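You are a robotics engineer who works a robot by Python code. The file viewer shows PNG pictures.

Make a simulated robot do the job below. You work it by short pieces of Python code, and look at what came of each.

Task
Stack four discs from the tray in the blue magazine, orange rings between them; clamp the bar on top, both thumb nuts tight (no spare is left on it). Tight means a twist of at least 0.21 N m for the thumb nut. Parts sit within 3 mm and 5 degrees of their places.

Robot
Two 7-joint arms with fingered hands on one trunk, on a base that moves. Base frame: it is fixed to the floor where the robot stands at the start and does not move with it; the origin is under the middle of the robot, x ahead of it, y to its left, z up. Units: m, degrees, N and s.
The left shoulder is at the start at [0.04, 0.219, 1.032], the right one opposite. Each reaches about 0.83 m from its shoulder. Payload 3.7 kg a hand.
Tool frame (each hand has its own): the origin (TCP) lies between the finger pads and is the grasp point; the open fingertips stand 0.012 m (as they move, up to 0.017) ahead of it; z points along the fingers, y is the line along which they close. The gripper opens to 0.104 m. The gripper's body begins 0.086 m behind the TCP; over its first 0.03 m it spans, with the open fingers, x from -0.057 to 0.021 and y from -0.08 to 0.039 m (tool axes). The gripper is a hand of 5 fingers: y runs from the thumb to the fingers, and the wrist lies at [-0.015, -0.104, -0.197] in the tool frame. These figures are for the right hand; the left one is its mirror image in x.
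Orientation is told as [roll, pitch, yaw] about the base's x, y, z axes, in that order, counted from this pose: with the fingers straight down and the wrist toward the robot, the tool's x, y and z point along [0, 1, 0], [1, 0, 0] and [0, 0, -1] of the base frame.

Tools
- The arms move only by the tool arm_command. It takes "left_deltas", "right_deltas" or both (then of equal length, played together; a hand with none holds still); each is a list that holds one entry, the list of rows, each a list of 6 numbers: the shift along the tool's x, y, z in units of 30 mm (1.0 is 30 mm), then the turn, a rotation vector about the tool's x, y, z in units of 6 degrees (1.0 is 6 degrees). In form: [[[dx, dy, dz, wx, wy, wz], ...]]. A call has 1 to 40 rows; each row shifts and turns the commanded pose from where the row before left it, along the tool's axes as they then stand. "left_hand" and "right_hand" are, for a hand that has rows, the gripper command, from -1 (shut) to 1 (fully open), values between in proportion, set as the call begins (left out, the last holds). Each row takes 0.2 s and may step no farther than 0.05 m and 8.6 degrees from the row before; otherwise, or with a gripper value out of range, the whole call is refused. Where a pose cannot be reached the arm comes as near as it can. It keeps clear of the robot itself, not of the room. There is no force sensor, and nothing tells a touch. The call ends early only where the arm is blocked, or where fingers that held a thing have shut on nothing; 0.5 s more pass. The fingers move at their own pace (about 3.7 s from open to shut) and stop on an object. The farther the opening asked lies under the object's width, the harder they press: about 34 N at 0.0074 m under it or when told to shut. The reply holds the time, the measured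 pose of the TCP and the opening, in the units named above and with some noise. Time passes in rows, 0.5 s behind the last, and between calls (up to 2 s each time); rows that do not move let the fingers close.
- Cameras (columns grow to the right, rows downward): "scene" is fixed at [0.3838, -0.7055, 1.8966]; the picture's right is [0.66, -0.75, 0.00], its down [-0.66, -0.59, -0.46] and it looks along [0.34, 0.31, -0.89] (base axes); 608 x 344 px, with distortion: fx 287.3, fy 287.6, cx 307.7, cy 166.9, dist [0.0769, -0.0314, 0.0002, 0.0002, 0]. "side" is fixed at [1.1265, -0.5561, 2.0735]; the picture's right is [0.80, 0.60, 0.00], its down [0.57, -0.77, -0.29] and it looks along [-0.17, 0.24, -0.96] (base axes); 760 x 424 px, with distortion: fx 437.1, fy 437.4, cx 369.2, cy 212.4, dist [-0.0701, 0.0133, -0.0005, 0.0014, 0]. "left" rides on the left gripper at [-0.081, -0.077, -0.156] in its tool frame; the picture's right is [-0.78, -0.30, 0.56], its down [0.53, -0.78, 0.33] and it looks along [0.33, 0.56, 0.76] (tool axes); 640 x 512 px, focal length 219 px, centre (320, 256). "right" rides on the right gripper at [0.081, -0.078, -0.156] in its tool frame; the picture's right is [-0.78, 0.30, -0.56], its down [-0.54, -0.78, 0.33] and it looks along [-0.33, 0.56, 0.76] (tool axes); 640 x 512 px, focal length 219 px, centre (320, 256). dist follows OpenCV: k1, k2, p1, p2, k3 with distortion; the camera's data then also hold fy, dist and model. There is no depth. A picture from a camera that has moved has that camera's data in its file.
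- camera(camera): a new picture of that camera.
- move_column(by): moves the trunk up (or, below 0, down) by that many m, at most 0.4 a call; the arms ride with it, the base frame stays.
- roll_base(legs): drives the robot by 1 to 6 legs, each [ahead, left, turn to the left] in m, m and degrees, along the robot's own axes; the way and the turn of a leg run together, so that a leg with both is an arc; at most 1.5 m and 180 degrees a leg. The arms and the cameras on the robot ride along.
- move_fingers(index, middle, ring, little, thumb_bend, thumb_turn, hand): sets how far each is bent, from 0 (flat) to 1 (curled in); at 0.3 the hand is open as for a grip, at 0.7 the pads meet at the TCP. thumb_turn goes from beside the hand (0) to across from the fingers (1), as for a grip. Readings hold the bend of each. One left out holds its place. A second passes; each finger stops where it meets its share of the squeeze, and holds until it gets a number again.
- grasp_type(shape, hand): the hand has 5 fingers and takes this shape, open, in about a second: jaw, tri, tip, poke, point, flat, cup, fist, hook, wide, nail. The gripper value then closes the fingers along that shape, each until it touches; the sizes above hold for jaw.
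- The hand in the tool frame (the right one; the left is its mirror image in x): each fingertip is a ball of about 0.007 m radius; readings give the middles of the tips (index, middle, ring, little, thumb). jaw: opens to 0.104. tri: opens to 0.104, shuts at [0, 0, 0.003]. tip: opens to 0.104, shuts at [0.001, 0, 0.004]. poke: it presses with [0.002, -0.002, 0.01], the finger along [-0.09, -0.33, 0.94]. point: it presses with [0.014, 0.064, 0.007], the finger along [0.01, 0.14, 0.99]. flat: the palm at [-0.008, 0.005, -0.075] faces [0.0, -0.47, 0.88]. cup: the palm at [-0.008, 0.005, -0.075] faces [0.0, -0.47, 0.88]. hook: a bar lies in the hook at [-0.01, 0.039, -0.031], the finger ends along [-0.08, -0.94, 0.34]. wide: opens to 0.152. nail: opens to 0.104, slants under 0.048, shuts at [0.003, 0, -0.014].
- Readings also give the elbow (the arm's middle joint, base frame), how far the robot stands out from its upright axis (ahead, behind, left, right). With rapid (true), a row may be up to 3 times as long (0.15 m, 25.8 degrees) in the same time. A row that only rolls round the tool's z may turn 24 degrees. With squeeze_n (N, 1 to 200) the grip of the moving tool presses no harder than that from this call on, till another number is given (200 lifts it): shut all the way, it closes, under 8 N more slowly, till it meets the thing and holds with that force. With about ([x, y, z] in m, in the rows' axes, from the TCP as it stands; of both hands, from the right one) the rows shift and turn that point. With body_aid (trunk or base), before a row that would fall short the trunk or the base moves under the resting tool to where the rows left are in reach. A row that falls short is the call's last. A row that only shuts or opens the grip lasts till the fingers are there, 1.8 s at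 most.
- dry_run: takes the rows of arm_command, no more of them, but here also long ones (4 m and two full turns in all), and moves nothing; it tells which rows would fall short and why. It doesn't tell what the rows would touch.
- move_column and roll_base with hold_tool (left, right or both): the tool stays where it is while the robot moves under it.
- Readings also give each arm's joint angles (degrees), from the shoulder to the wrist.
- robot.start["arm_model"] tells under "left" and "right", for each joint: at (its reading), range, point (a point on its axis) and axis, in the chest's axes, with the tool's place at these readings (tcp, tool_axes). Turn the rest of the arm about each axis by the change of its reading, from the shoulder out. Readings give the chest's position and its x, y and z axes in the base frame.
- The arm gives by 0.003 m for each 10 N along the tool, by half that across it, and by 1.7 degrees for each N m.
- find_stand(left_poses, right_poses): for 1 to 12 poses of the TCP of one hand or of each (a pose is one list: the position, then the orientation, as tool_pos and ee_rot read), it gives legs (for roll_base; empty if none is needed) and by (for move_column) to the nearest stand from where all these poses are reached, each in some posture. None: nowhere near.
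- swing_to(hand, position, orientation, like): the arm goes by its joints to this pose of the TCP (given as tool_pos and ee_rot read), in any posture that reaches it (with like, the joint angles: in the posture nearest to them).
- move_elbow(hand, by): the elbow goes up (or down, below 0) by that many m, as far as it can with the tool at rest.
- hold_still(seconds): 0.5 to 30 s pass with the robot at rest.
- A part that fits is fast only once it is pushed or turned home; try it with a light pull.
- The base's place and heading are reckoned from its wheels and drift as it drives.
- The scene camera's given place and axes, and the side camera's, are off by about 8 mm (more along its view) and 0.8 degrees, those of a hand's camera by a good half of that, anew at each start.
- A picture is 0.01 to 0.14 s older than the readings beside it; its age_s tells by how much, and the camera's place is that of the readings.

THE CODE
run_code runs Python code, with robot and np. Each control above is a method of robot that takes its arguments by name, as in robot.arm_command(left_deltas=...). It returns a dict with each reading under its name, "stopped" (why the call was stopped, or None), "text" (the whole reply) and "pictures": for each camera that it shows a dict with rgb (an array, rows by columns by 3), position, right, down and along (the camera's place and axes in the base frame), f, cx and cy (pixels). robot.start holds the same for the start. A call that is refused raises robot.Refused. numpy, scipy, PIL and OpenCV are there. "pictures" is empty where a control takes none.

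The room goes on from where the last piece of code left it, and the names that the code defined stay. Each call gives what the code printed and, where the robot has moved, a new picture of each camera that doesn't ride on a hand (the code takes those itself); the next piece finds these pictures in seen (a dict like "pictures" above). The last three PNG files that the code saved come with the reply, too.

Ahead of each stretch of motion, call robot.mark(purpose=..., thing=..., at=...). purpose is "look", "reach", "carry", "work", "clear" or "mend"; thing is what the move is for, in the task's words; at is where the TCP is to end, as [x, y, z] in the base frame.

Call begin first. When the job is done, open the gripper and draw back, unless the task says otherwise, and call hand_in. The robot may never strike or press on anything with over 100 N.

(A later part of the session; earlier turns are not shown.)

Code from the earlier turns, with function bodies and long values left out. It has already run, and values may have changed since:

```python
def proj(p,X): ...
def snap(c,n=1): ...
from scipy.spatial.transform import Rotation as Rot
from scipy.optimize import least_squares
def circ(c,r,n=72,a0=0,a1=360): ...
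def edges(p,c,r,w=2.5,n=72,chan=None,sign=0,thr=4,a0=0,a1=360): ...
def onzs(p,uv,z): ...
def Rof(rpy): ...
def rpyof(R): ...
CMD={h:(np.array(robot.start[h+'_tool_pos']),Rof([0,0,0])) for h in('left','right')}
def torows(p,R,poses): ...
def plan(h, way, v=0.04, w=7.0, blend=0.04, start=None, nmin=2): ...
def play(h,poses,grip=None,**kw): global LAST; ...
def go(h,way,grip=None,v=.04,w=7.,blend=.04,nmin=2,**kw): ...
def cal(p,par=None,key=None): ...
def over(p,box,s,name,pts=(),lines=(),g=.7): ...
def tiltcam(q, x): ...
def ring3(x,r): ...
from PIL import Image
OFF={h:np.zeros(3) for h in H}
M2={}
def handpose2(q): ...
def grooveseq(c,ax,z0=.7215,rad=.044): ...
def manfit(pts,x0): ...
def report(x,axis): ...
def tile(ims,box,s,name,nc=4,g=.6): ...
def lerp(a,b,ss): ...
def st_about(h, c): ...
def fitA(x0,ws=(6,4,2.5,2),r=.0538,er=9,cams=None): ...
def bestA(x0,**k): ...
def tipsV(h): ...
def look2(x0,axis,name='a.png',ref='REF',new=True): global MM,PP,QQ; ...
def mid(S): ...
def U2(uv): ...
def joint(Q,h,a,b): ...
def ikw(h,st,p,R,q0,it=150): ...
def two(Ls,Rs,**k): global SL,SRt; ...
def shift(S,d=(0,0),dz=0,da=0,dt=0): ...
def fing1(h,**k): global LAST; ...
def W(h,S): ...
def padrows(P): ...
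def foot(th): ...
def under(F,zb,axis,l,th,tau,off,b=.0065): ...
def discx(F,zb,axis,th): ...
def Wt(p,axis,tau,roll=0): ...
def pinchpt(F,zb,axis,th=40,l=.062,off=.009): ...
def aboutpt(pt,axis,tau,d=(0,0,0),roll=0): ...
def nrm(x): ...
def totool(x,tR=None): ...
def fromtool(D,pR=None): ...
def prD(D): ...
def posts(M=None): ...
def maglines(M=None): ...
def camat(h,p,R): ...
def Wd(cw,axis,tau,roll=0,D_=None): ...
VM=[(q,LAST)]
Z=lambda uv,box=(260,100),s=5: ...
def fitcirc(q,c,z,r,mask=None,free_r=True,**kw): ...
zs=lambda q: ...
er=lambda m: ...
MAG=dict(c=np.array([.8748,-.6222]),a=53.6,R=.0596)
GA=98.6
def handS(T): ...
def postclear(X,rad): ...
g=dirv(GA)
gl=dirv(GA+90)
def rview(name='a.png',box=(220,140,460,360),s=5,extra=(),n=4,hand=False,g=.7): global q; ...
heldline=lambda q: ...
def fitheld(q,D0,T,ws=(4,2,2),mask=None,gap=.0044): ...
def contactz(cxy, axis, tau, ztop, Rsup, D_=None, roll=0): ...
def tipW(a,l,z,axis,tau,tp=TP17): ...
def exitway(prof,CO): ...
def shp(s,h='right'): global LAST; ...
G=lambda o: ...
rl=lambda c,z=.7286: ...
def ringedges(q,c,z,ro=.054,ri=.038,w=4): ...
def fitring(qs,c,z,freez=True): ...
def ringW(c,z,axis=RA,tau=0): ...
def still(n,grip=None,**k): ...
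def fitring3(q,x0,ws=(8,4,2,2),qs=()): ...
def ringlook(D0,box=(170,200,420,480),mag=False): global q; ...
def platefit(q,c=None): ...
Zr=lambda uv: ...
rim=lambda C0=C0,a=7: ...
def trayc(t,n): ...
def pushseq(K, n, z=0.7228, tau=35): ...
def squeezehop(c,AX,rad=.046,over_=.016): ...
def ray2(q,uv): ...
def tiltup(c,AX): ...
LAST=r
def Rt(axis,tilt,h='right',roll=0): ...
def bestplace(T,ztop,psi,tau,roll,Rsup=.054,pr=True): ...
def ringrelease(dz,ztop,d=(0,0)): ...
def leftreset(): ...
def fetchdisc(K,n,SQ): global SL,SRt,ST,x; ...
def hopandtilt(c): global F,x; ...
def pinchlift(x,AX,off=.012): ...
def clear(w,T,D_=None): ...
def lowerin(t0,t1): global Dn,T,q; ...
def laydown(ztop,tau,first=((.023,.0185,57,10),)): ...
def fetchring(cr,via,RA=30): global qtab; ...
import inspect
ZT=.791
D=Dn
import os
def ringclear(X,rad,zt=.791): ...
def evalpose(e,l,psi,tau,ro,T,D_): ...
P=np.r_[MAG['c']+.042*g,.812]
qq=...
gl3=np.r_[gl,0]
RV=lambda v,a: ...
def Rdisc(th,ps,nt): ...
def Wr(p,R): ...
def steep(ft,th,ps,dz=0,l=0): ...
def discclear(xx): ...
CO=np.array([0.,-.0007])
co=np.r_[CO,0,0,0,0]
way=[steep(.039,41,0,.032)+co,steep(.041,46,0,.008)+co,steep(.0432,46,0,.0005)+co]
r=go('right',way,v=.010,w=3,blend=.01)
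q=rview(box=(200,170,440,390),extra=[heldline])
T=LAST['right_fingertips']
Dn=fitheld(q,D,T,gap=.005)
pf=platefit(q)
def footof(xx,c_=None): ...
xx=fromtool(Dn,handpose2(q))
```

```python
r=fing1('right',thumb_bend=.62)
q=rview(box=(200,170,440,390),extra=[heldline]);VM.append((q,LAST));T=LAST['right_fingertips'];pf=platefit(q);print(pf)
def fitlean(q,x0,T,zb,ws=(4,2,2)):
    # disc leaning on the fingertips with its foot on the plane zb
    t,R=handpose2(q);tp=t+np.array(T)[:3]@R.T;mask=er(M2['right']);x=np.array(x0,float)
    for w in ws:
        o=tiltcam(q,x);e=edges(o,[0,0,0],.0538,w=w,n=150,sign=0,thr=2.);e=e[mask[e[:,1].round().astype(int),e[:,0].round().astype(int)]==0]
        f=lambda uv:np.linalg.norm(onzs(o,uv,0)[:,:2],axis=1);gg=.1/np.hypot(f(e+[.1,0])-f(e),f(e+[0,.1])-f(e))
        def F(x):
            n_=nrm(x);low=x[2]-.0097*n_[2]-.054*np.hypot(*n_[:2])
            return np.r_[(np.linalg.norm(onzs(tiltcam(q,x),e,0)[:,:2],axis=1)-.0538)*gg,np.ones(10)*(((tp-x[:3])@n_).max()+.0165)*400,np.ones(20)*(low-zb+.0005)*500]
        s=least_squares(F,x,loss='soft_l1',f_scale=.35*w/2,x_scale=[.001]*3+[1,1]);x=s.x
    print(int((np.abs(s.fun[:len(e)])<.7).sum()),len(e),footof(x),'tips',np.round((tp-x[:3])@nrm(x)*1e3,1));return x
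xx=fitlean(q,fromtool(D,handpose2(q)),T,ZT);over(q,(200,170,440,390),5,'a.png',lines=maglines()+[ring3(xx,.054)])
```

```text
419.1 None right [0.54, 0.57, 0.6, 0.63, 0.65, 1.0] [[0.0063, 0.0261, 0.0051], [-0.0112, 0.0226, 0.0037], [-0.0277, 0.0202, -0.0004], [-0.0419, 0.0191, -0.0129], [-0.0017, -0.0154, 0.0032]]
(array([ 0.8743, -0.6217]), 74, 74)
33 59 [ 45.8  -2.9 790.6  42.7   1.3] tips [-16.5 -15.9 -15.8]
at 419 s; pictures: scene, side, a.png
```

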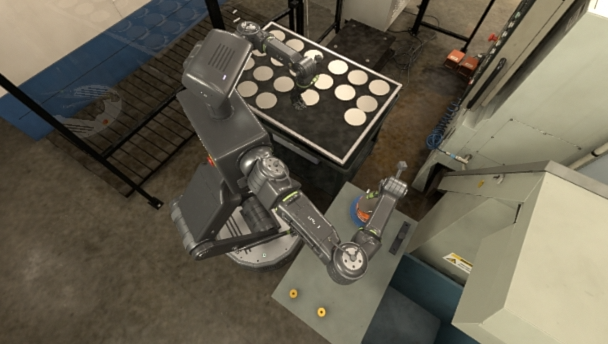

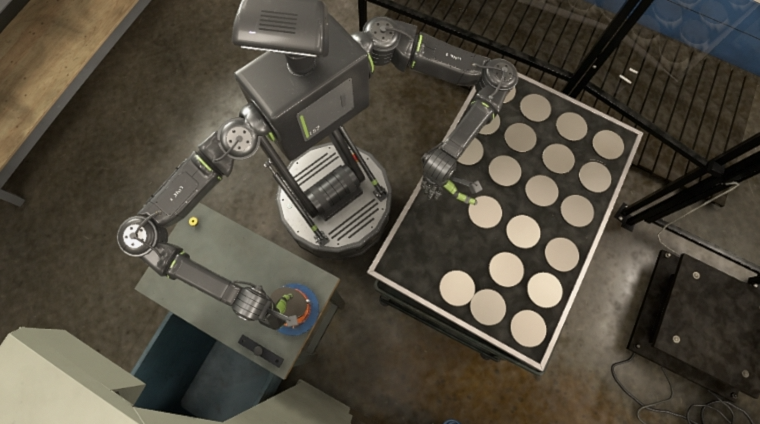

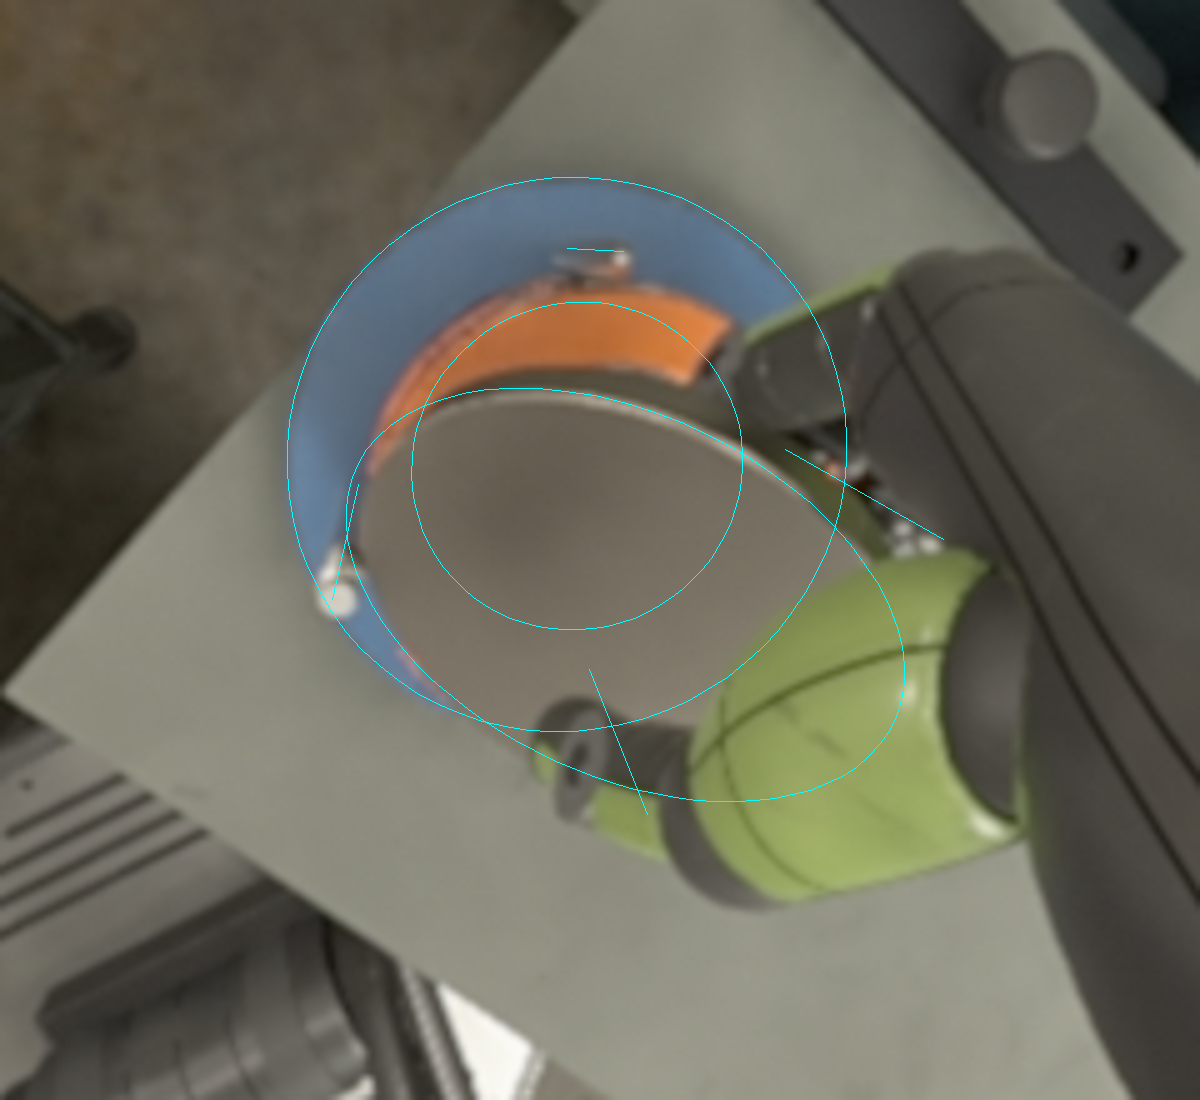

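```python
Tn=np.array(T);tp=Tn[:2].mean(0);t_,R_=handpose2(q);tw=t_+R_@tp
print('tip a,l,z',(tw[:2]-pf[0])@-g*1e3,(tw[:2]-pf[0])@gl*1e3,tw[2])
def tippos(ft,l,th,lt):
    t=np.radians(th);return np.r_[MAG['c']+g*(ft-l*np.cos(t)-.0068*np.sin(t))+gl*lt,ZT-.0005+l*np.sin(t)-.0068*np.cos(t)]
lt0=(tw[:2]-pf[0])@gl;tw0=tw-np.r_[pf[0]-MAG['c'],0]
s=least_squares(lambda a:tippos(.0455,a[0],a[1],lt0)-tw0,[.057,43]).x;print(s)
p0,R0=CMD['right'];dOff=p0+R0@tp-tw0;print(dOff)
ps=[]
for ft,l,th_ in[(.045,s[0]+.0005,s[1]+1.5),(.044,s[0]+.002,47),(.0433,.064,49),(.0433,.070,49.5),(.0433,.077,49.5),(.0433,.084,49.5),(.0433,.089,49.5),(.0433,.092,49.3)]:
    R=RV(gl3,(th_-s[1])*.6)@R0;ps.append((tippos(ft,l,th_,lt0)+dOff-R@tp,R))
robot.mark(purpose='carry',thing='disc',at=list(ps[-1][0]))
r=play('right',ps);print(r['right_fingertips'])
q=rview(box=(200,170,440,390));VM.append((q,LAST));T=LAST['right_fingertips'];pf=platefit(q);print(pf)
xx=fitlean(q,discx(MAG['c']+.0433*g,ZT,GA,49.3),T,ZT);over(q,(200,170,440,390),5,'a.png',lines=maglines()+[ring3(xx,.054)])
sdq=cal(snap('side',4));uv=proj(sdq,np.r_[MAG['c'],.8]);bxm=(int(uv[0])-50,int(uv[1])-45,int(uv[0])+50,int(uv[1])+45);over(sdq,bxm,9,'b.png',lines=[ring3(xx,.054)])
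```

```text
tip a,l,z 2.018572121124726 -4.27591681908207 0.8253490915945847
[ 0.0585 42.882 ]
[-0.0004 -0.0005  0.002 ]
t 421.2 stop None pos [0.8771, -0.6268, 0.8741] rot [6.3, 34.6, -71.1] err mm [-0.9 -0.2 -1.3] w 0.0292 q [59.7, 83.8, -66.0, 108.6, -96.9, 79.7, -95.0] chest z 1.1412
[[0.0056, 0.0277, 0.0045], [-0.011, 0.0251, 0.004], [-0.0277, 0.0202, -0.0004], [-0.0417, 0.0178, -0.0119], [-0.0017, -0.0152, 0.0028]]
(array([ 0.8743, -0.6229]), 78, 78)
56 96 [ 45.3  -4.3 790.8  46.6   6. ] tips [-15.1 -16.5 -15.2]
at 421 s; pictures: scene, side, a.png, b.png
```

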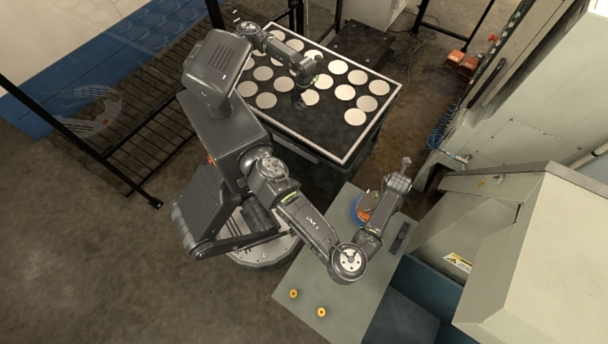

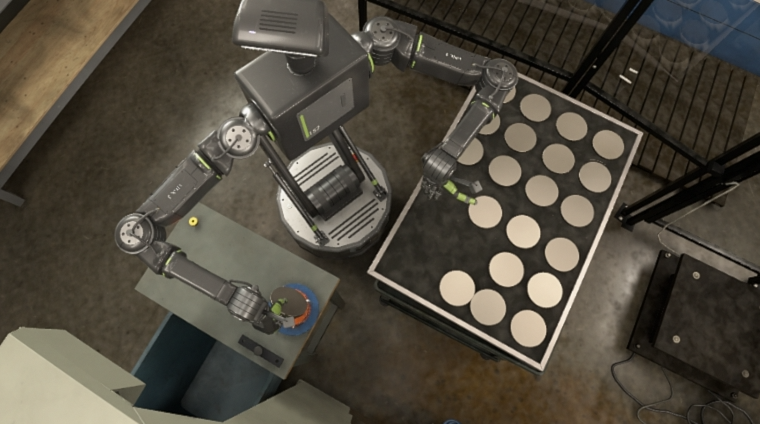

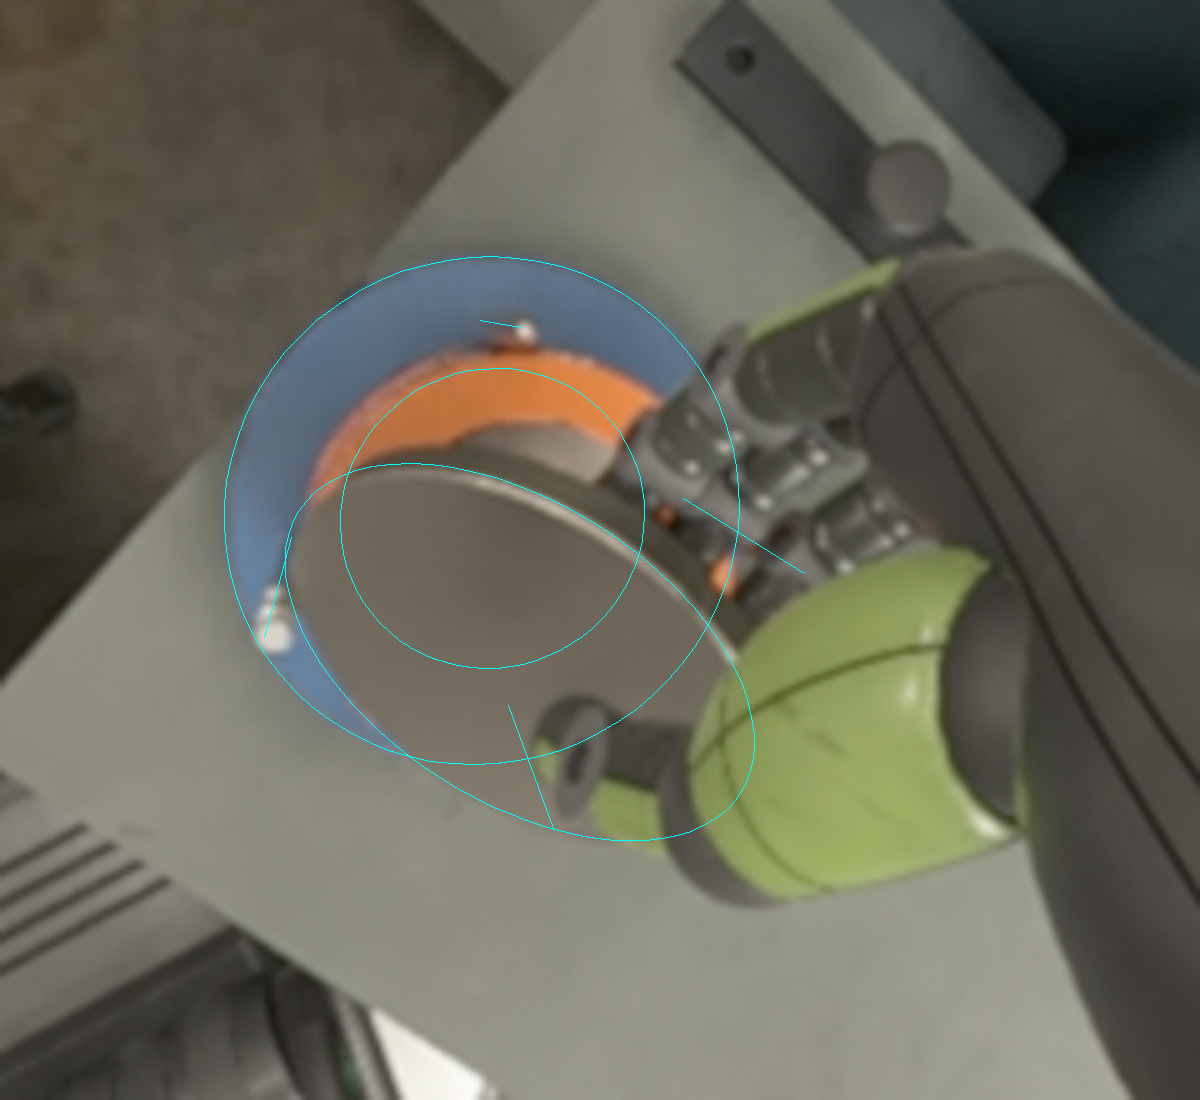

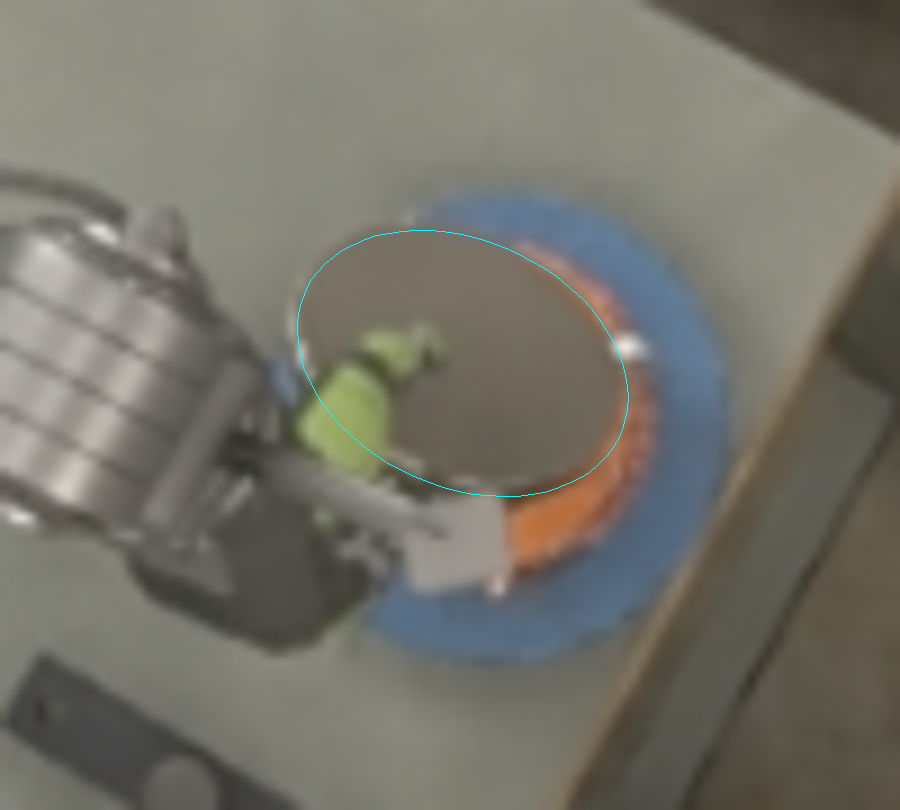

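```python
Tn=np.array(T);tp=Tn[:2].mean(0);t_,R_=handpose2(q);tw=t_+R_@tp;tw0=tw-np.r_[pf[0]-MAG['c'],0];lt0=(tw0[:2]-MAG['c'])@gl
s=least_squares(lambda a:tippos(.045,a[0],a[1],lt0)-tw0,[.09,47]).x;p0,R0=CMD['right'];dOff=p0+R0@tp-tw0;print(s,lt0,dOff,rpyof(R0))
def Rlid(th,al,ps):
    d=Tn[1]-Tn[0];n_=np.array([0,-np.cos(np.radians(al)),-np.sin(np.radians(al))]);n_[0]=-(n_@d)/d[0];return Rdisc(th,ps,n_/np.linalg.norm(n_))
print(rpyof(Rlid(47,8,0)))
def chk(P,R,pr=True):
    S=handS(Tn);X=P-R@tp+S[:,:3]@R.T;TT=P-R@tp+Tn@R.T
    if pr:print('a,l,z',np.round([(P[:2]-MAG['c'])@-g*1e3,(P[:2]-MAG['c'])@gl*1e3,(P[2]-ZT)*1e3],1),'post',np.round(postclear(X,S[:,3])[2:],1),'ring %.1f'%ringclear(X,S[:,3]),'tips z',np.round((TT[:4,2]-ZT)*1e3,1),'r',np.round(np.linalg.norm(TT[:4,:2]-MAG['c'],axis=1)*1e3),np.round(rpyof(R)))
for PSm,LT in[(8,-.005),(14,-.005),(8,-.009),(14,-.009)]:
  print(PSm,LT)
  for ft,l,th_,al,f in[(.046,.094,40,11,.25),(.048,.095,31,17,.6),(.0505,.096,23,24,.9),(.053,.096,16,32,1),(.055,.096,11,39,1)]:
    chk(tippos(ft,l,th_,lt0+(LT-lt0)*f),Rlid(th_,al,PSm*f))
  for a,z,th_,al in[(.044,.009,9,42),(.055,.0078,7,46),(.060,.0058,4,50),(.066,.005,2,52),(.078,.012,2,52)]:
    chk(np.r_[MAG['c']-a*g+LT*gl,ZT+z],Rlid(th_,al,PSm))
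```

```text
[ 0.0945 47.7148] -0.003462107610823014 [ 0.0005 -0.0004  0.0009] [  6.3811  34.5045 -70.9076]
[  6.92    34.502  -70.3955]
8 -0.005
a,l,z [30.4 -3.8 54.7] post [23.7 36.4] ring 48.0 tips z [54.4 55.  60.  69.1] r [32. 31. 39. 53.] [  7.  39. -69.]
a,l,z [36.9 -4.4 42.6] post [14.4 26.1] ring 35.5 tips z [42.2 43.  48.2 57.2] r [38. 38. 45. 59.] [  6.  42. -67.]
a,l,z [40.5 -4.8 30.8] post [ 7.4 18.9] ring 23.6 tips z [30.3 31.2 36.4 45.2] r [42. 42. 49. 63.] [  6.  43. -65.]
a,l,z [41.2 -5.  19.4] post [ 4.1 15.5] ring 12.4 tips z [19.1 19.7 24.7 33.5] r [42. 42. 50. 64.] [  7.  42. -64.]
a,l,z [40.5 -5.  11.1] post [ 2.8 15.1] ring 4.3 tips z [11.  11.3 16.1 25. ] r [42. 42. 49. 63.] [  8.  40. -64.]
a,l,z [44. -5.  9.] post [ 5.3 16.4] ring 2.2 tips z [ 8.9  9.1 13.9 22.8] r [45. 45. 52. 65.] [  8.  39. -65.]
a,l,z [55.  -5.   7.8] post [14.7 20.5] ring 1.2 tips z [ 7.7  7.9 12.6 21.7] r [56. 56. 62. 75.] [  8.  37. -65.]
a,l,z [60.  -5.   5.8] post [19.  22.7] ring 2.1 tips z [ 5.7  5.9 10.4 19.6] r [61. 61. 66. 79.] [  8.  36. -65.]
a,l,z [66. -5.  5.] post [23.7 26.2] ring 6.8 tips z [ 5.   5.   9.5 18.6] r [67. 67. 72. 84.] [  8.  36. -65.]
a,l,z [78. -5. 12.] post [27.4 34.7] ring 20.4 tips z [12.  12.  16.5 25.6] r [78. 79. 84. 95.] [  8.  36. -65.]
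14 -0.005
a,l,z [30.4 -3.8 54.7] post [24.  36.1] ring 47.9 tips z [54.3 55.1 60.4 69.8] r [32. 31. 39. 54.] [  5.  39. -69.]
a,l,z [36.9 -4.4 42.6] post [15.5 25.4] ring 35.2 tips z [41.9 43.3 49.  58.4] r [38. 38. 46. 60.] [  4.  42. -66.]
a,l,z [40.5 -4.8 30.8] post [11.2 17.7] ring 23.3 tips z [30.  31.5 37.3 46.6] r [41. 42. 51. 65.] [  4.  44. -62.]
a,l,z [41.2 -5.  19.4] post [ 8.3 13.8] ring 12.2 tips z [18.9 20.  25.4 34.6] r [41. 43. 52. 66.] [  5.  43. -60.]
a,l,z [40.5 -5.  11.1] post [ 7.  13.4] ring 4.1 tips z [10.8 11.5 16.6 25.8] r [41. 42. 51. 65.] [  6.  40. -59.]
a,l,z [44. -5.  9.] post [ 9.6 15. ] ring 2.0 tips z [ 8.7  9.3 14.3 23.4] r [44. 46. 54. 68.] [  7.  39. -59.]
a,l,z [55.  -5.   7.8] post [18.3 20.1] ring 0.9 tips z [ 7.6  8.  12.9 22.2] r [55. 57. 64. 77.] [  7.  37. -59.]
a,l,z [60.  -5.   5.8] post [21.5 22.4] ring 1.4 tips z [ 5.7  5.9 10.6 19.8] r [60. 62. 69. 82.] [  7.  36. -59.]
a,l,z [66. -5.  5.] post [23.  25.7] ring 6.0 tips z [ 4.9  5.1  9.6 18.8] r [66. 68. 74. 87.] [  8.  36. -59.]
a,l,z [78. -5. 12.] post [24.5 34.1] ring 19.6 tips z [11.9 12.1 16.6 25.8] r [77. 80. 86. 98.] [  8.  36. -59.]
8 -0.009
a,l,z [30.4 -4.8 54.7] post [24.3 35.8] ring 48.0 tips z [54.4 55.  60.  69.1] r [33. 31. 38. 53.] [  7.  39. -69.]
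a,l,z [36.9 -6.8 42.6] post [15.3 24.4] ring 35.5 tips z [42.2 43.  48.2 57.2] r [39. 38. 44. 58.] [  6.  42. -67.]
a,l,z [40.5 -8.4 30.8] post [ 9.3 15.8] ring 23.6 tips z [30.3 31.2 36.4 45.2] r [43. 41. 48. 61.] [  6.  43. -65.]
a,l,z [41.2 -9.  19.4] post [ 6.7 11.8] ring 12.4 tips z [19.1 19.7 24.7 33.5] r [44. 42. 48. 62.] [  7.  42. -64.]
a,l,z [40.5 -9.  11.1] post [ 5.6 11.4] ring 4.3 tips z [11.  11.3 16.1 25. ] r [43. 41. 47. 61.] [  8.  40. -64.]
a,l,z [44. -9.  9.] post [ 7.7 12.7] ring 2.2 tips z [ 8.9  9.1 13.9 22.8] r [46. 45. 50. 63.] [  8.  39. -65.]
a,l,z [55.  -9.   7.8] post [16.2 16.8] ring 1.4 tips z [ 7.7  7.9 12.6 21.7] r [57. 56. 61. 73.] [  8.  37. -65.]
a,l,z [60.  -9.   5.8] post [20.3 19.4] ring 2.3 tips z [ 5.7  5.9 10.4 19.6] r [62. 61. 65. 77.] [  8.  36. -65.]
a,l,z [66. -9.  5.] post [25.8 23.2] ring 7.0 tips z [ 5.   5.   9.5 18.6] r [67. 67. 71. 83.] [  8.  36. -65.]
a,l,z [78. -9. 12.] post [31.2 32.2] ring 20.9 tips z [12.  12.  16.5 25.6] r [79. 79. 83. 94.] [  8.  36. -65.]
14 -0.009
a,l,z [30.4 -4.8 54.7] post [24.6 35.6] ring 47.9 tips z [54.3 55.1 60.4 69.8] r [33. 31. 39. 53.] [  5.  39. -69.]
a,l,z [36.9 -6.8 42.6] post [17.4 23.8] ring 35.2 tips z [41.9 43.3 49.  58.4] r [39. 38. 45. 59.] [  4.  42. -66.]
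a,l,z [40.5 -8.4 30.8] post [13.1 14.7] ring 23.3 tips z [30.  31.5 37.3 46.6] r [42. 42. 49. 63.] [  4.  44. -62.]
a,l,z [41.2 -9.  19.4] post [10.8 10.3] ring 12.2 tips z [18.9 20.  25.4 34.6] r [43. 43. 50. 64.] [  5.  43. -60.]
a,l,z [40.5 -9.  11.1] post [9.5 9.7] ring 4.1 tips z [10.8 11.5 16.6 25.8] r [42. 42. 49. 63.] [  6.  40. -59.]
a,l,z [44. -9.  9.] post [11.8 11.4] ring 2.0 tips z [ 8.7  9.3 14.3 23.4] r [46. 46. 53. 66.] [  7.  39. -59.]
a,l,z [55.  -9.   7.8] post [20.5 16.5] ring 1.1 tips z [ 7.6  8.  12.9 22.2] r [56. 57. 63. 76.] [  7.  37. -59.]
a,l,z [60.  -9.   5.8] post [24.4 19. ] ring 2.2 tips z [ 5.7  5.9 10.6 19.8] r [61. 62. 68. 80.] [  7.  36. -59.]
a,l,z [66. -9.  5.] post [26.9 22.7] ring 6.8 tips z [ 4.9  5.1  9.6 18.8] r [67. 68. 73. 86.] [  8.  36. -59.]
a,l,z [78. -9. 12.] post [28.4 31.6] ring 20.3 tips z [11.9 12.1 16.6 25.8] r [78. 80. 85. 97.] [  8.  36. -59.]
at 421 s; pictures: none, as the robot has not moved
```

```python
def Rlid(th,al,ps):
    d=(Tn[1]-Tn[0])+.3*(Tn[2]-Tn[0]);n_=np.array([0,-np.cos(np.radians(al)),-np.sin(np.radians(al))]);n_[0]=-(n_@d)/d[0];return Rdisc(th,ps,n_/np.linalg.norm(n_))
PSm,LT=11,-.005;dOff=np.array([.0003,-.0004,.0012])
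Wl=lambda P,R:Wr(P+dOff-R@tp-OFF['right'],R)
way=[]
for ft,l,th_,al,f in[(.0465,.0948,40,11,.25),(.049,.0955,31,17,.6),(.0515,.096,23,24,.9),(.054,.0965,16,32,1),(.0555,.097,10.5,39,1)]:
    P,R=tippos(ft,l,th_,lt0+(LT-lt0)*f),Rlid(th_,al,PSm*f);chk(P,R);way.append(Wl(P,R))
robot.mark(purpose='carry',thing='disc',at=list(way[-1][:3]))
r=go('right',way,v=.007,w=3,blend=.008);print(r['right_fingertips'])
q=rview(box=(160,170,420,420));VM.append((q,LAST));T=LAST['right_fingertips'];pf=platefit(q);print(pf)
xx=fitlean(q,discx(MAG['c']+.054*g,ZT,GA,10.5),T,ZT);over(q,(160,170,420,420),5,'a.png',lines=maglines()+[ring3(xx,.054)]);print(discclear(xx))
sdq=cal(snap('side',4));over(sdq,bxm,9,'b.png')
```

```text
a,l,z [30.5 -3.8 55.2] post [23.6 36.8] ring 48.7 tips z [55.1 55.4 60.1 69.1] r [32. 31. 40. 54.] [  8.  39. -67.]
a,l,z [36.4 -4.4 42.9] post [14.7 26. ] ring 35.9 tips z [42.6 43.1 48.1 56.9] r [38. 38. 46. 60.] [  7.  42. -64.]
a,l,z [39.5 -4.8 30.8] post [ 8.4 18. ] ring 23.8 tips z [30.5 31.  35.9 44.6] r [40. 41. 49. 64.] [  8.  43. -61.]
a,l,z [40.6 -5.  19.6] post [ 6.5 14.4] ring 12.8 tips z [19.5 19.6 24.2 32.6] r [41. 42. 51. 65.] [  9.  42. -59.]
a,l,z [41.1 -5.  10.5] post [ 6.3 14.3] ring 3.7 tips z [10.6 10.4 14.6 22.9] r [42. 43. 51. 66.] [ 10.  40. -58.]
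t 424.0 stop None pos [0.8784, -0.6479, 0.8214] rot [10.2, 40.4, -58.0] err mm [-0.4 -1.  -1.9] w 0.0314 q [54.1, 80.1, -68.0, 94.9, -90.1, 71.9, -117.4] chest z 1.1411
[[0.0043, 0.0308, 0.005], [-0.0109, 0.0235, 0.0046], [-0.0275, 0.0215, -0.0001], [-0.0417, 0.0178, -0.0119], [-0.0023, -0.0156, 0.0027]]
(array([ 0.873 , -0.6214]), 48, 48)
71 96 [ 53.  -12.5 790.7  10.4   2.8] tips [-19.7 -17.4 -16.8]
[[0.5, -26.1], [-1.0, -7.6], [2.8, -18.4], [4.1, -7.3]]
at 424 s; pictures: scene, side, a.png, b.png
```

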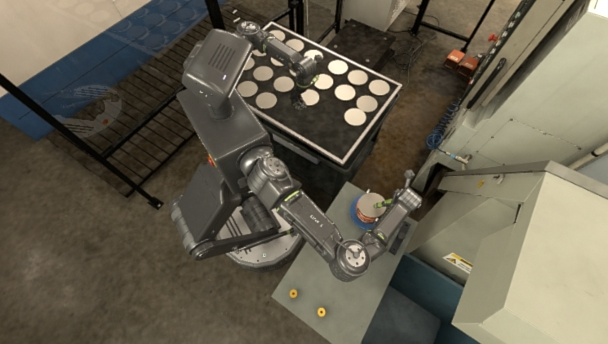

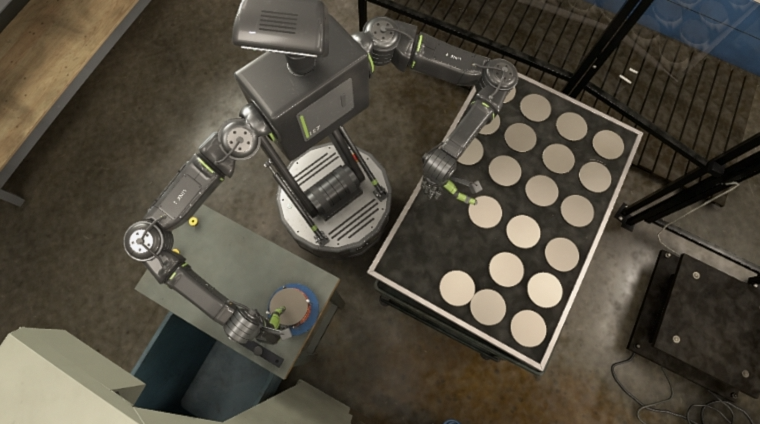

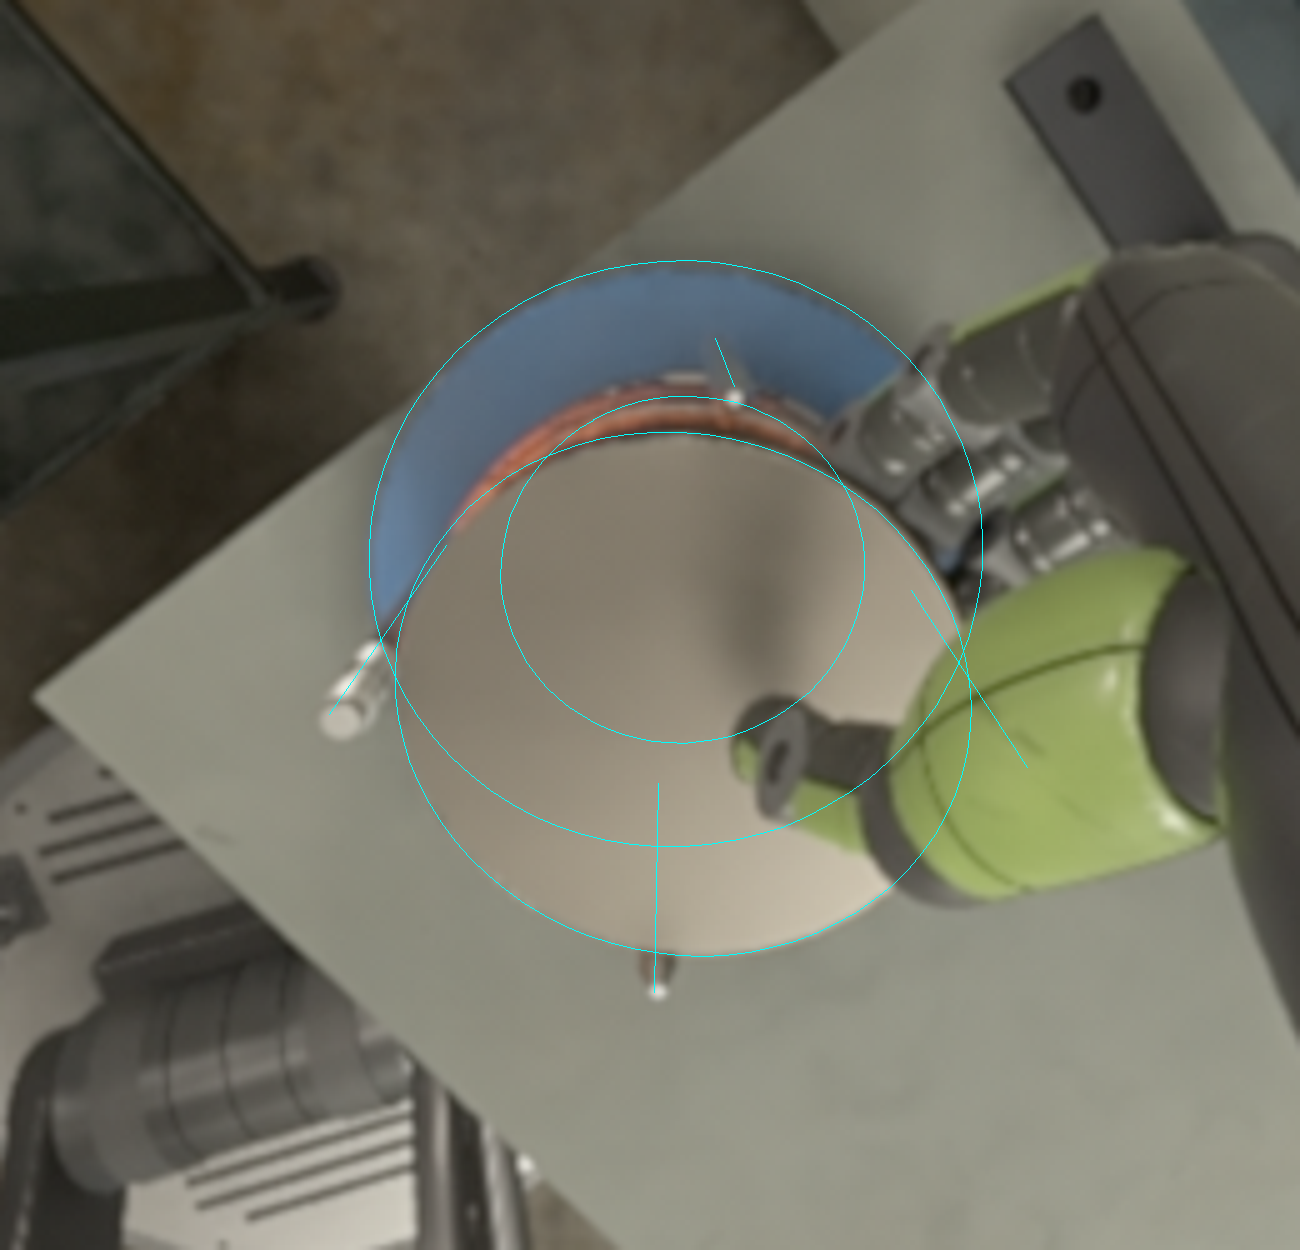

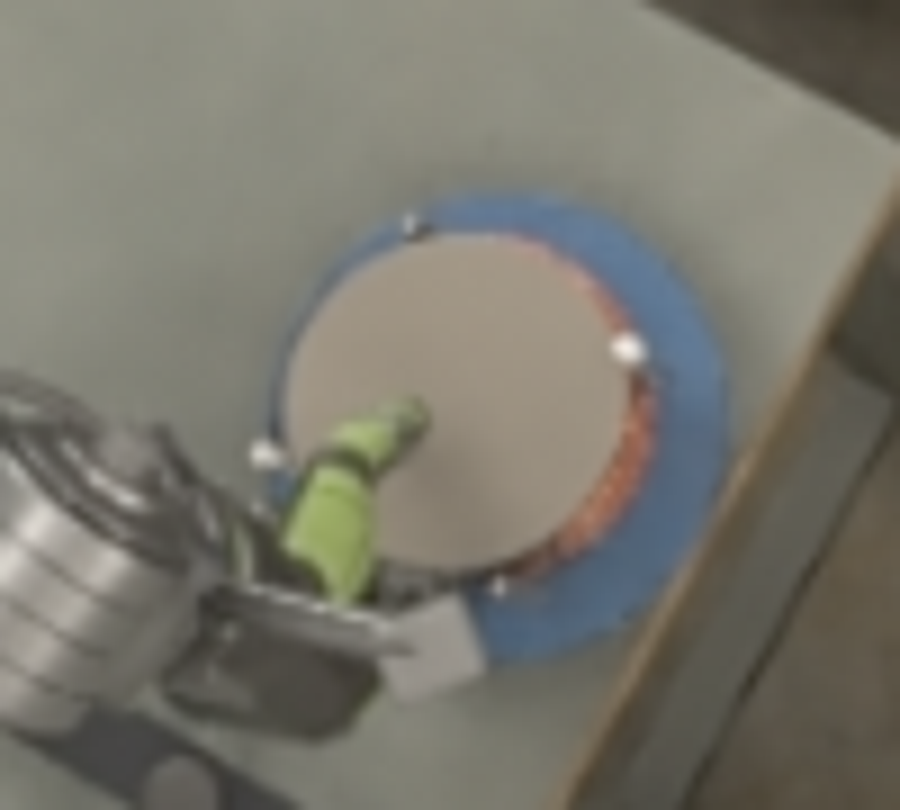

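```python
Tn=np.array(T);tp=Tn[:2].mean(0);way=[]
for a,z,th_,al in[(.047,.0088,9,42),(.055,.008,7,46),(.060,.006,4,50),(.066,.0052,2,52),(.076,.012,2,52),(.082,.028,2,55)]:
    P,R=np.r_[MAG['c']-a*g+LT*gl,ZT+z],Rlid(th_,al,4);chk(P,R);way.append(Wl(P,R))
robot.mark(purpose='clear',thing='disc',at=list(way[-1][:3]))
r=go('right',way,v=.0055,w=3,blend=.006);print(r['right_fingertips'])
q=rview(box=(160,130,440,420),s=4,extra=[circ([*MAG['c'],ZT+.0098],.054,73,0,359.9)],n=6);VM.append((q,LAST))
a=platefit(q);b=fitcirc(q,MAG['c'],ZT+.0098,.054,M2['right'],sign=-1,chan=[0,1,0]);print(a,b,(b[0]-a[0])*1e3)
sdq=cal(snap('side',6));uv=proj(sdq,np.r_[.87,-.72,.75]);over(sdq,(int(uv[0])-80,int(uv[1])-65,int(uv[0])+70,int(uv[1])+65),7,'b.png')
```

```text
a,l,z [47.  -5.   8.8] post [ 9.1 18.2] ring 2.0 tips z [ 8.8  8.8  8.5 15.2] r [49. 46. 56. 70.] [ 22.  37. -53.]
a,l,z [55. -5.  8.] post [15.9 21.1] ring 1.3 tips z [ 8.   8.   7.8 14.8] r [57. 54. 63. 77.] [ 21.  35. -55.]
a,l,z [60. -5.  6.] post [19.5 23.6] ring 1.2 tips z [ 6.   6.   5.9 13. ] r [62. 59. 67. 80.] [ 21.  34. -56.]
a,l,z [66.  -5.   5.2] post [18.1 27.3] ring 5.6 tips z [ 5.2  5.2  5.1 12.2] r [68. 65. 73. 86.] [ 21.  34. -56.]
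a,l,z [76. -5. 12.] post [20.7 34.5] ring 17.6 tips z [12.  12.  11.9 19. ] r [78. 75. 83. 95.] [ 21.  34. -56.]
a,l,z [82. -5. 28.] post [27.3 40.1] ring 32.2 tips z [28.  28.  28.2 35.7] r [ 84.  81.  88. 100.] [ 19.  32. -58.]
t 427.3 stop None pos [0.8823, -0.6834, 0.8372] rot [19.3, 31.6, -57.8] err mm [-0.6  1.6 -2. ] w 0.0342 q [51.1, 87.7, -66.9, 97.2, -89.2, 58.2, -117.6] chest z 1.141
[[0.0043, 0.0312, 0.0057], [-0.0109, 0.0206, 0.0032], [-0.0273, 0.0187, -0.0001], [-0.0417, 0.0178, -0.0119], [-0.0021, -0.0171, 0.0029]]
(array([ 0.8745, -0.6216]), 46, 52) (array([ 0.8744, -0.6215]), np.float64(0.05322762589007319), 48, 48) [-0.0983  0.1194]
at 427 s; pictures: scene, side, a.png, b.png
```

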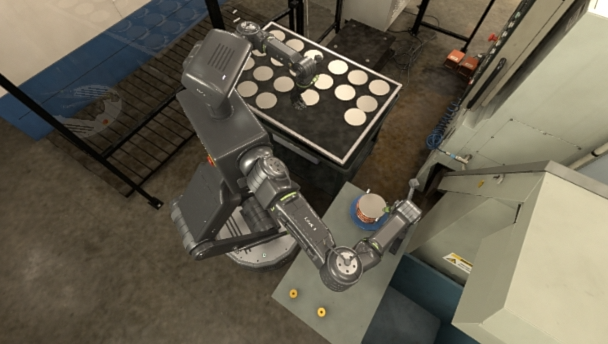

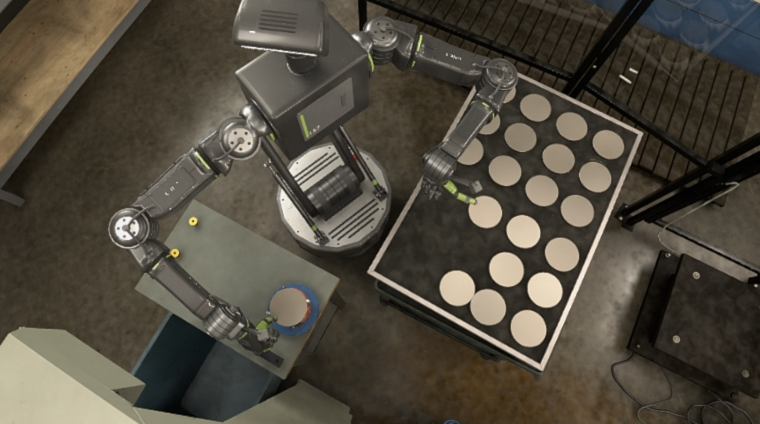

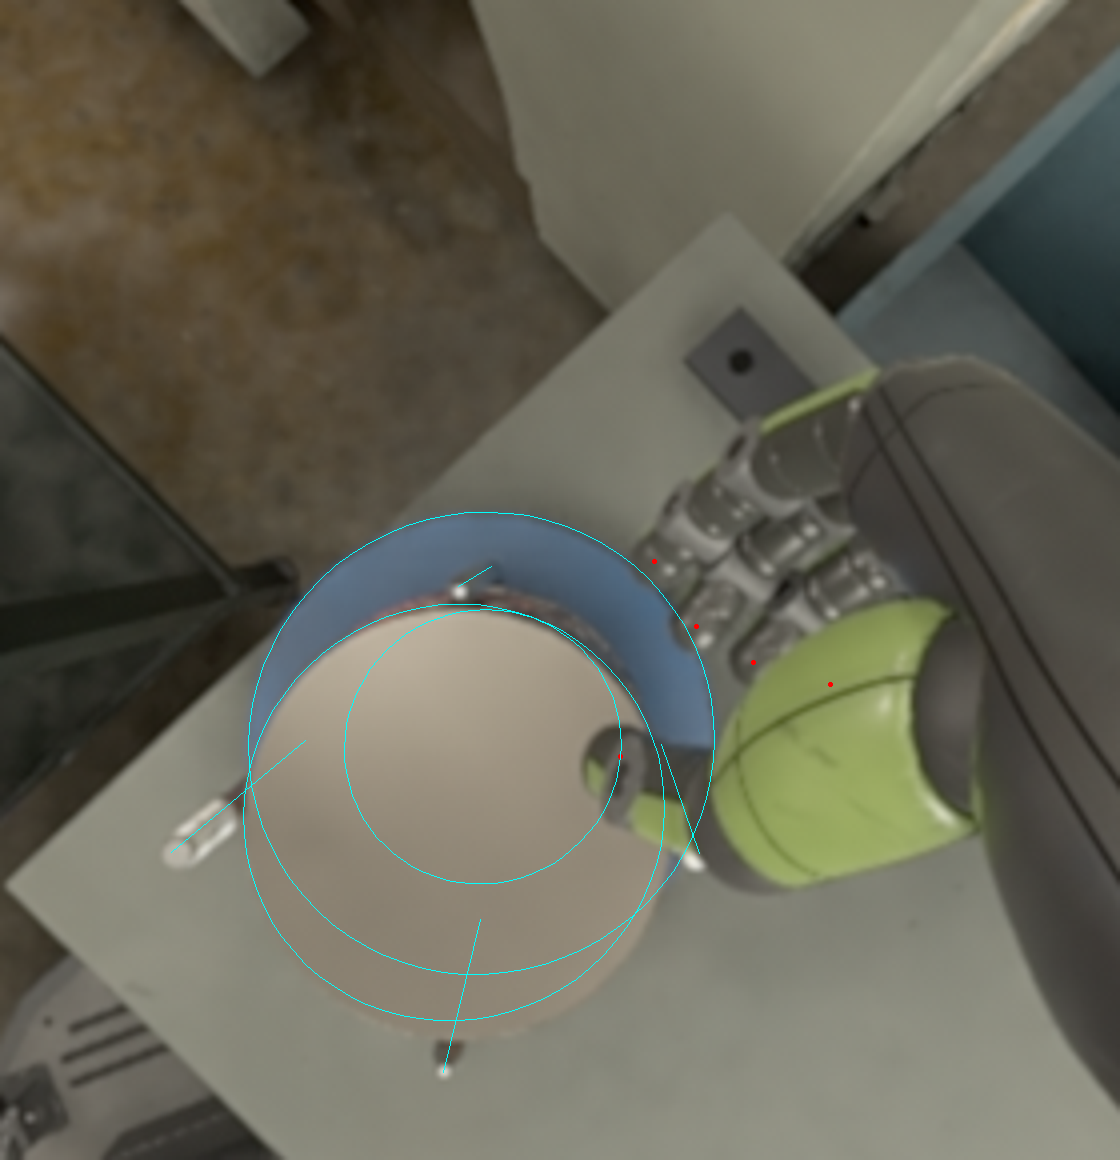

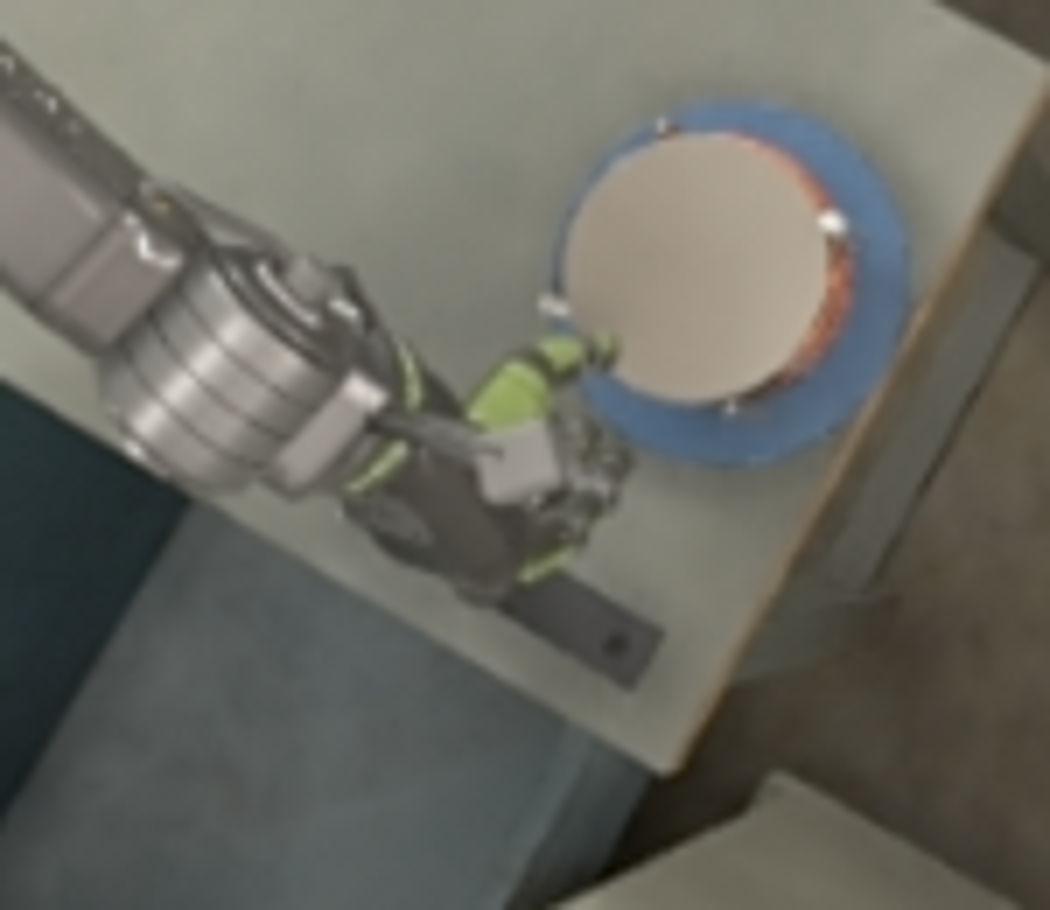

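```python
print(fitcirc(q,MAG['c'],ZT+.0098,.054,M2['right'],sign=-1,chan=[1,-1,0],thr=1.5))
print(fitcirc(sdq,MAG['c'],ZT+.0098,.054,None,sign=-1,chan=[0,1,0]),fitcirc(sdq,MAG['c'],.7326,.078,None,sign=-1,chan=[-1,0,1]))
ims=[];sel=[]
for i,(q_,r_) in enumerate(VM):
    P=np.array([[.811,-.785,.735],[.929,-.767,.735],[.87,-.775,.759]]);uv=proj(q_,P)
    if (uv<5).any() or (uv[:,0]>634).any() or (uv[:,1]>506).any():continue
    vis=[M2['right'][int(v),int(u_)]==0 for u_,v in uv]
    if sum(vis)>=2:
        m=uv[:2].mean(0);bx_=(int(m[0])-70,int(m[1])-70,int(m[0])+70,int(m[1])+70);over(q_,bx_,4,'t.png',pts=[P]);ims.append(np.array(Image.open('t.png')));sel.append(i);print(i,vis,q_['position'])
while len(ims)%3:ims.append(ims[0]*0)
Image.fromarray(np.vstack([np.hstack(ims[i:i+3]) for i in range(0,len(ims),3)][:3])).save('a.png')
if len(ims)>9:Image.fromarray(np.vstack([np.hstack(ims[i:i+3]) for i in range(0,len(ims),3)][3:6])).save('b.png')
os.remove('t.png')
```

```text
(array([ 0.8718, -0.624 ]), np.float64(0.05716904959150433), 60, 83)
(array([ 0.8718, -0.621 ]), np.float64(0.05488351924792603), 86, 113) (array([ 0.8739, -0.621 ]), np.float64(0.07816240705611413), 69, 112)
0 [np.True_, np.True_, np.True_] [ 1.0197 -0.5874  1.0296]
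1 [np.True_, np.True_, np.True_] [ 0.99   -0.6667  1.0319]
2 [np.True_, np.True_, np.True_] [ 0.9888 -0.6702  0.947 ]
4 [np.True_, np.True_, np.True_] [ 0.9062 -0.7038  1.0087]
5 [np.True_, np.True_, np.True_] [ 0.9016 -0.7028  0.9604]
6 [np.True_, np.True_, np.True_] [ 0.9055 -0.703   0.9145]
7 [np.True_, np.True_, np.True_] [ 0.9048 -0.7039  1.0203]
8 [np.False_, np.True_, np.True_] [ 0.9772 -0.661   1.0397]
9 [np.True_, np.True_, np.True_] [ 0.9817 -0.6775  0.9545]
11 [np.True_, np.True_, np.True_] [ 0.8988 -0.7024  1.0227]
12 [np.True_, np.True_, np.True_] [ 0.9085 -0.6984  0.936 ]
13 [np.True_, np.True_, np.True_] [ 0.9033 -0.7     1.0228]
14 [np.True_, np.True_, np.True_] [ 0.9984 -0.6967  1.0376]
15 [np.True_, np.True_, np.True_] [ 0.9963 -0.701   0.9692]
17 [np.True_, np.True_, np.True_] [ 0.9297 -0.6838  0.999 ]
18 [np.True_, np.True_, np.True_] [ 0.928  -0.6847  0.9397]
19 [np.True_, np.True_, np.True_] [ 0.9007 -0.6965  1.0228]
20 [np.True_, np.True_, np.True_] [ 0.986  -0.6727  1.0442]
21 [np.True_, np.True_, np.True_] [ 0.9489 -0.6297  1.0263]
22 [np.True_, np.True_, np.True_] [ 0.95   -0.6284  1.0255]
23 [np.False_, np.True_, np.True_] [ 0.9508 -0.6346  1.0573]
at 427 s; pictures: a.png, b.png
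```

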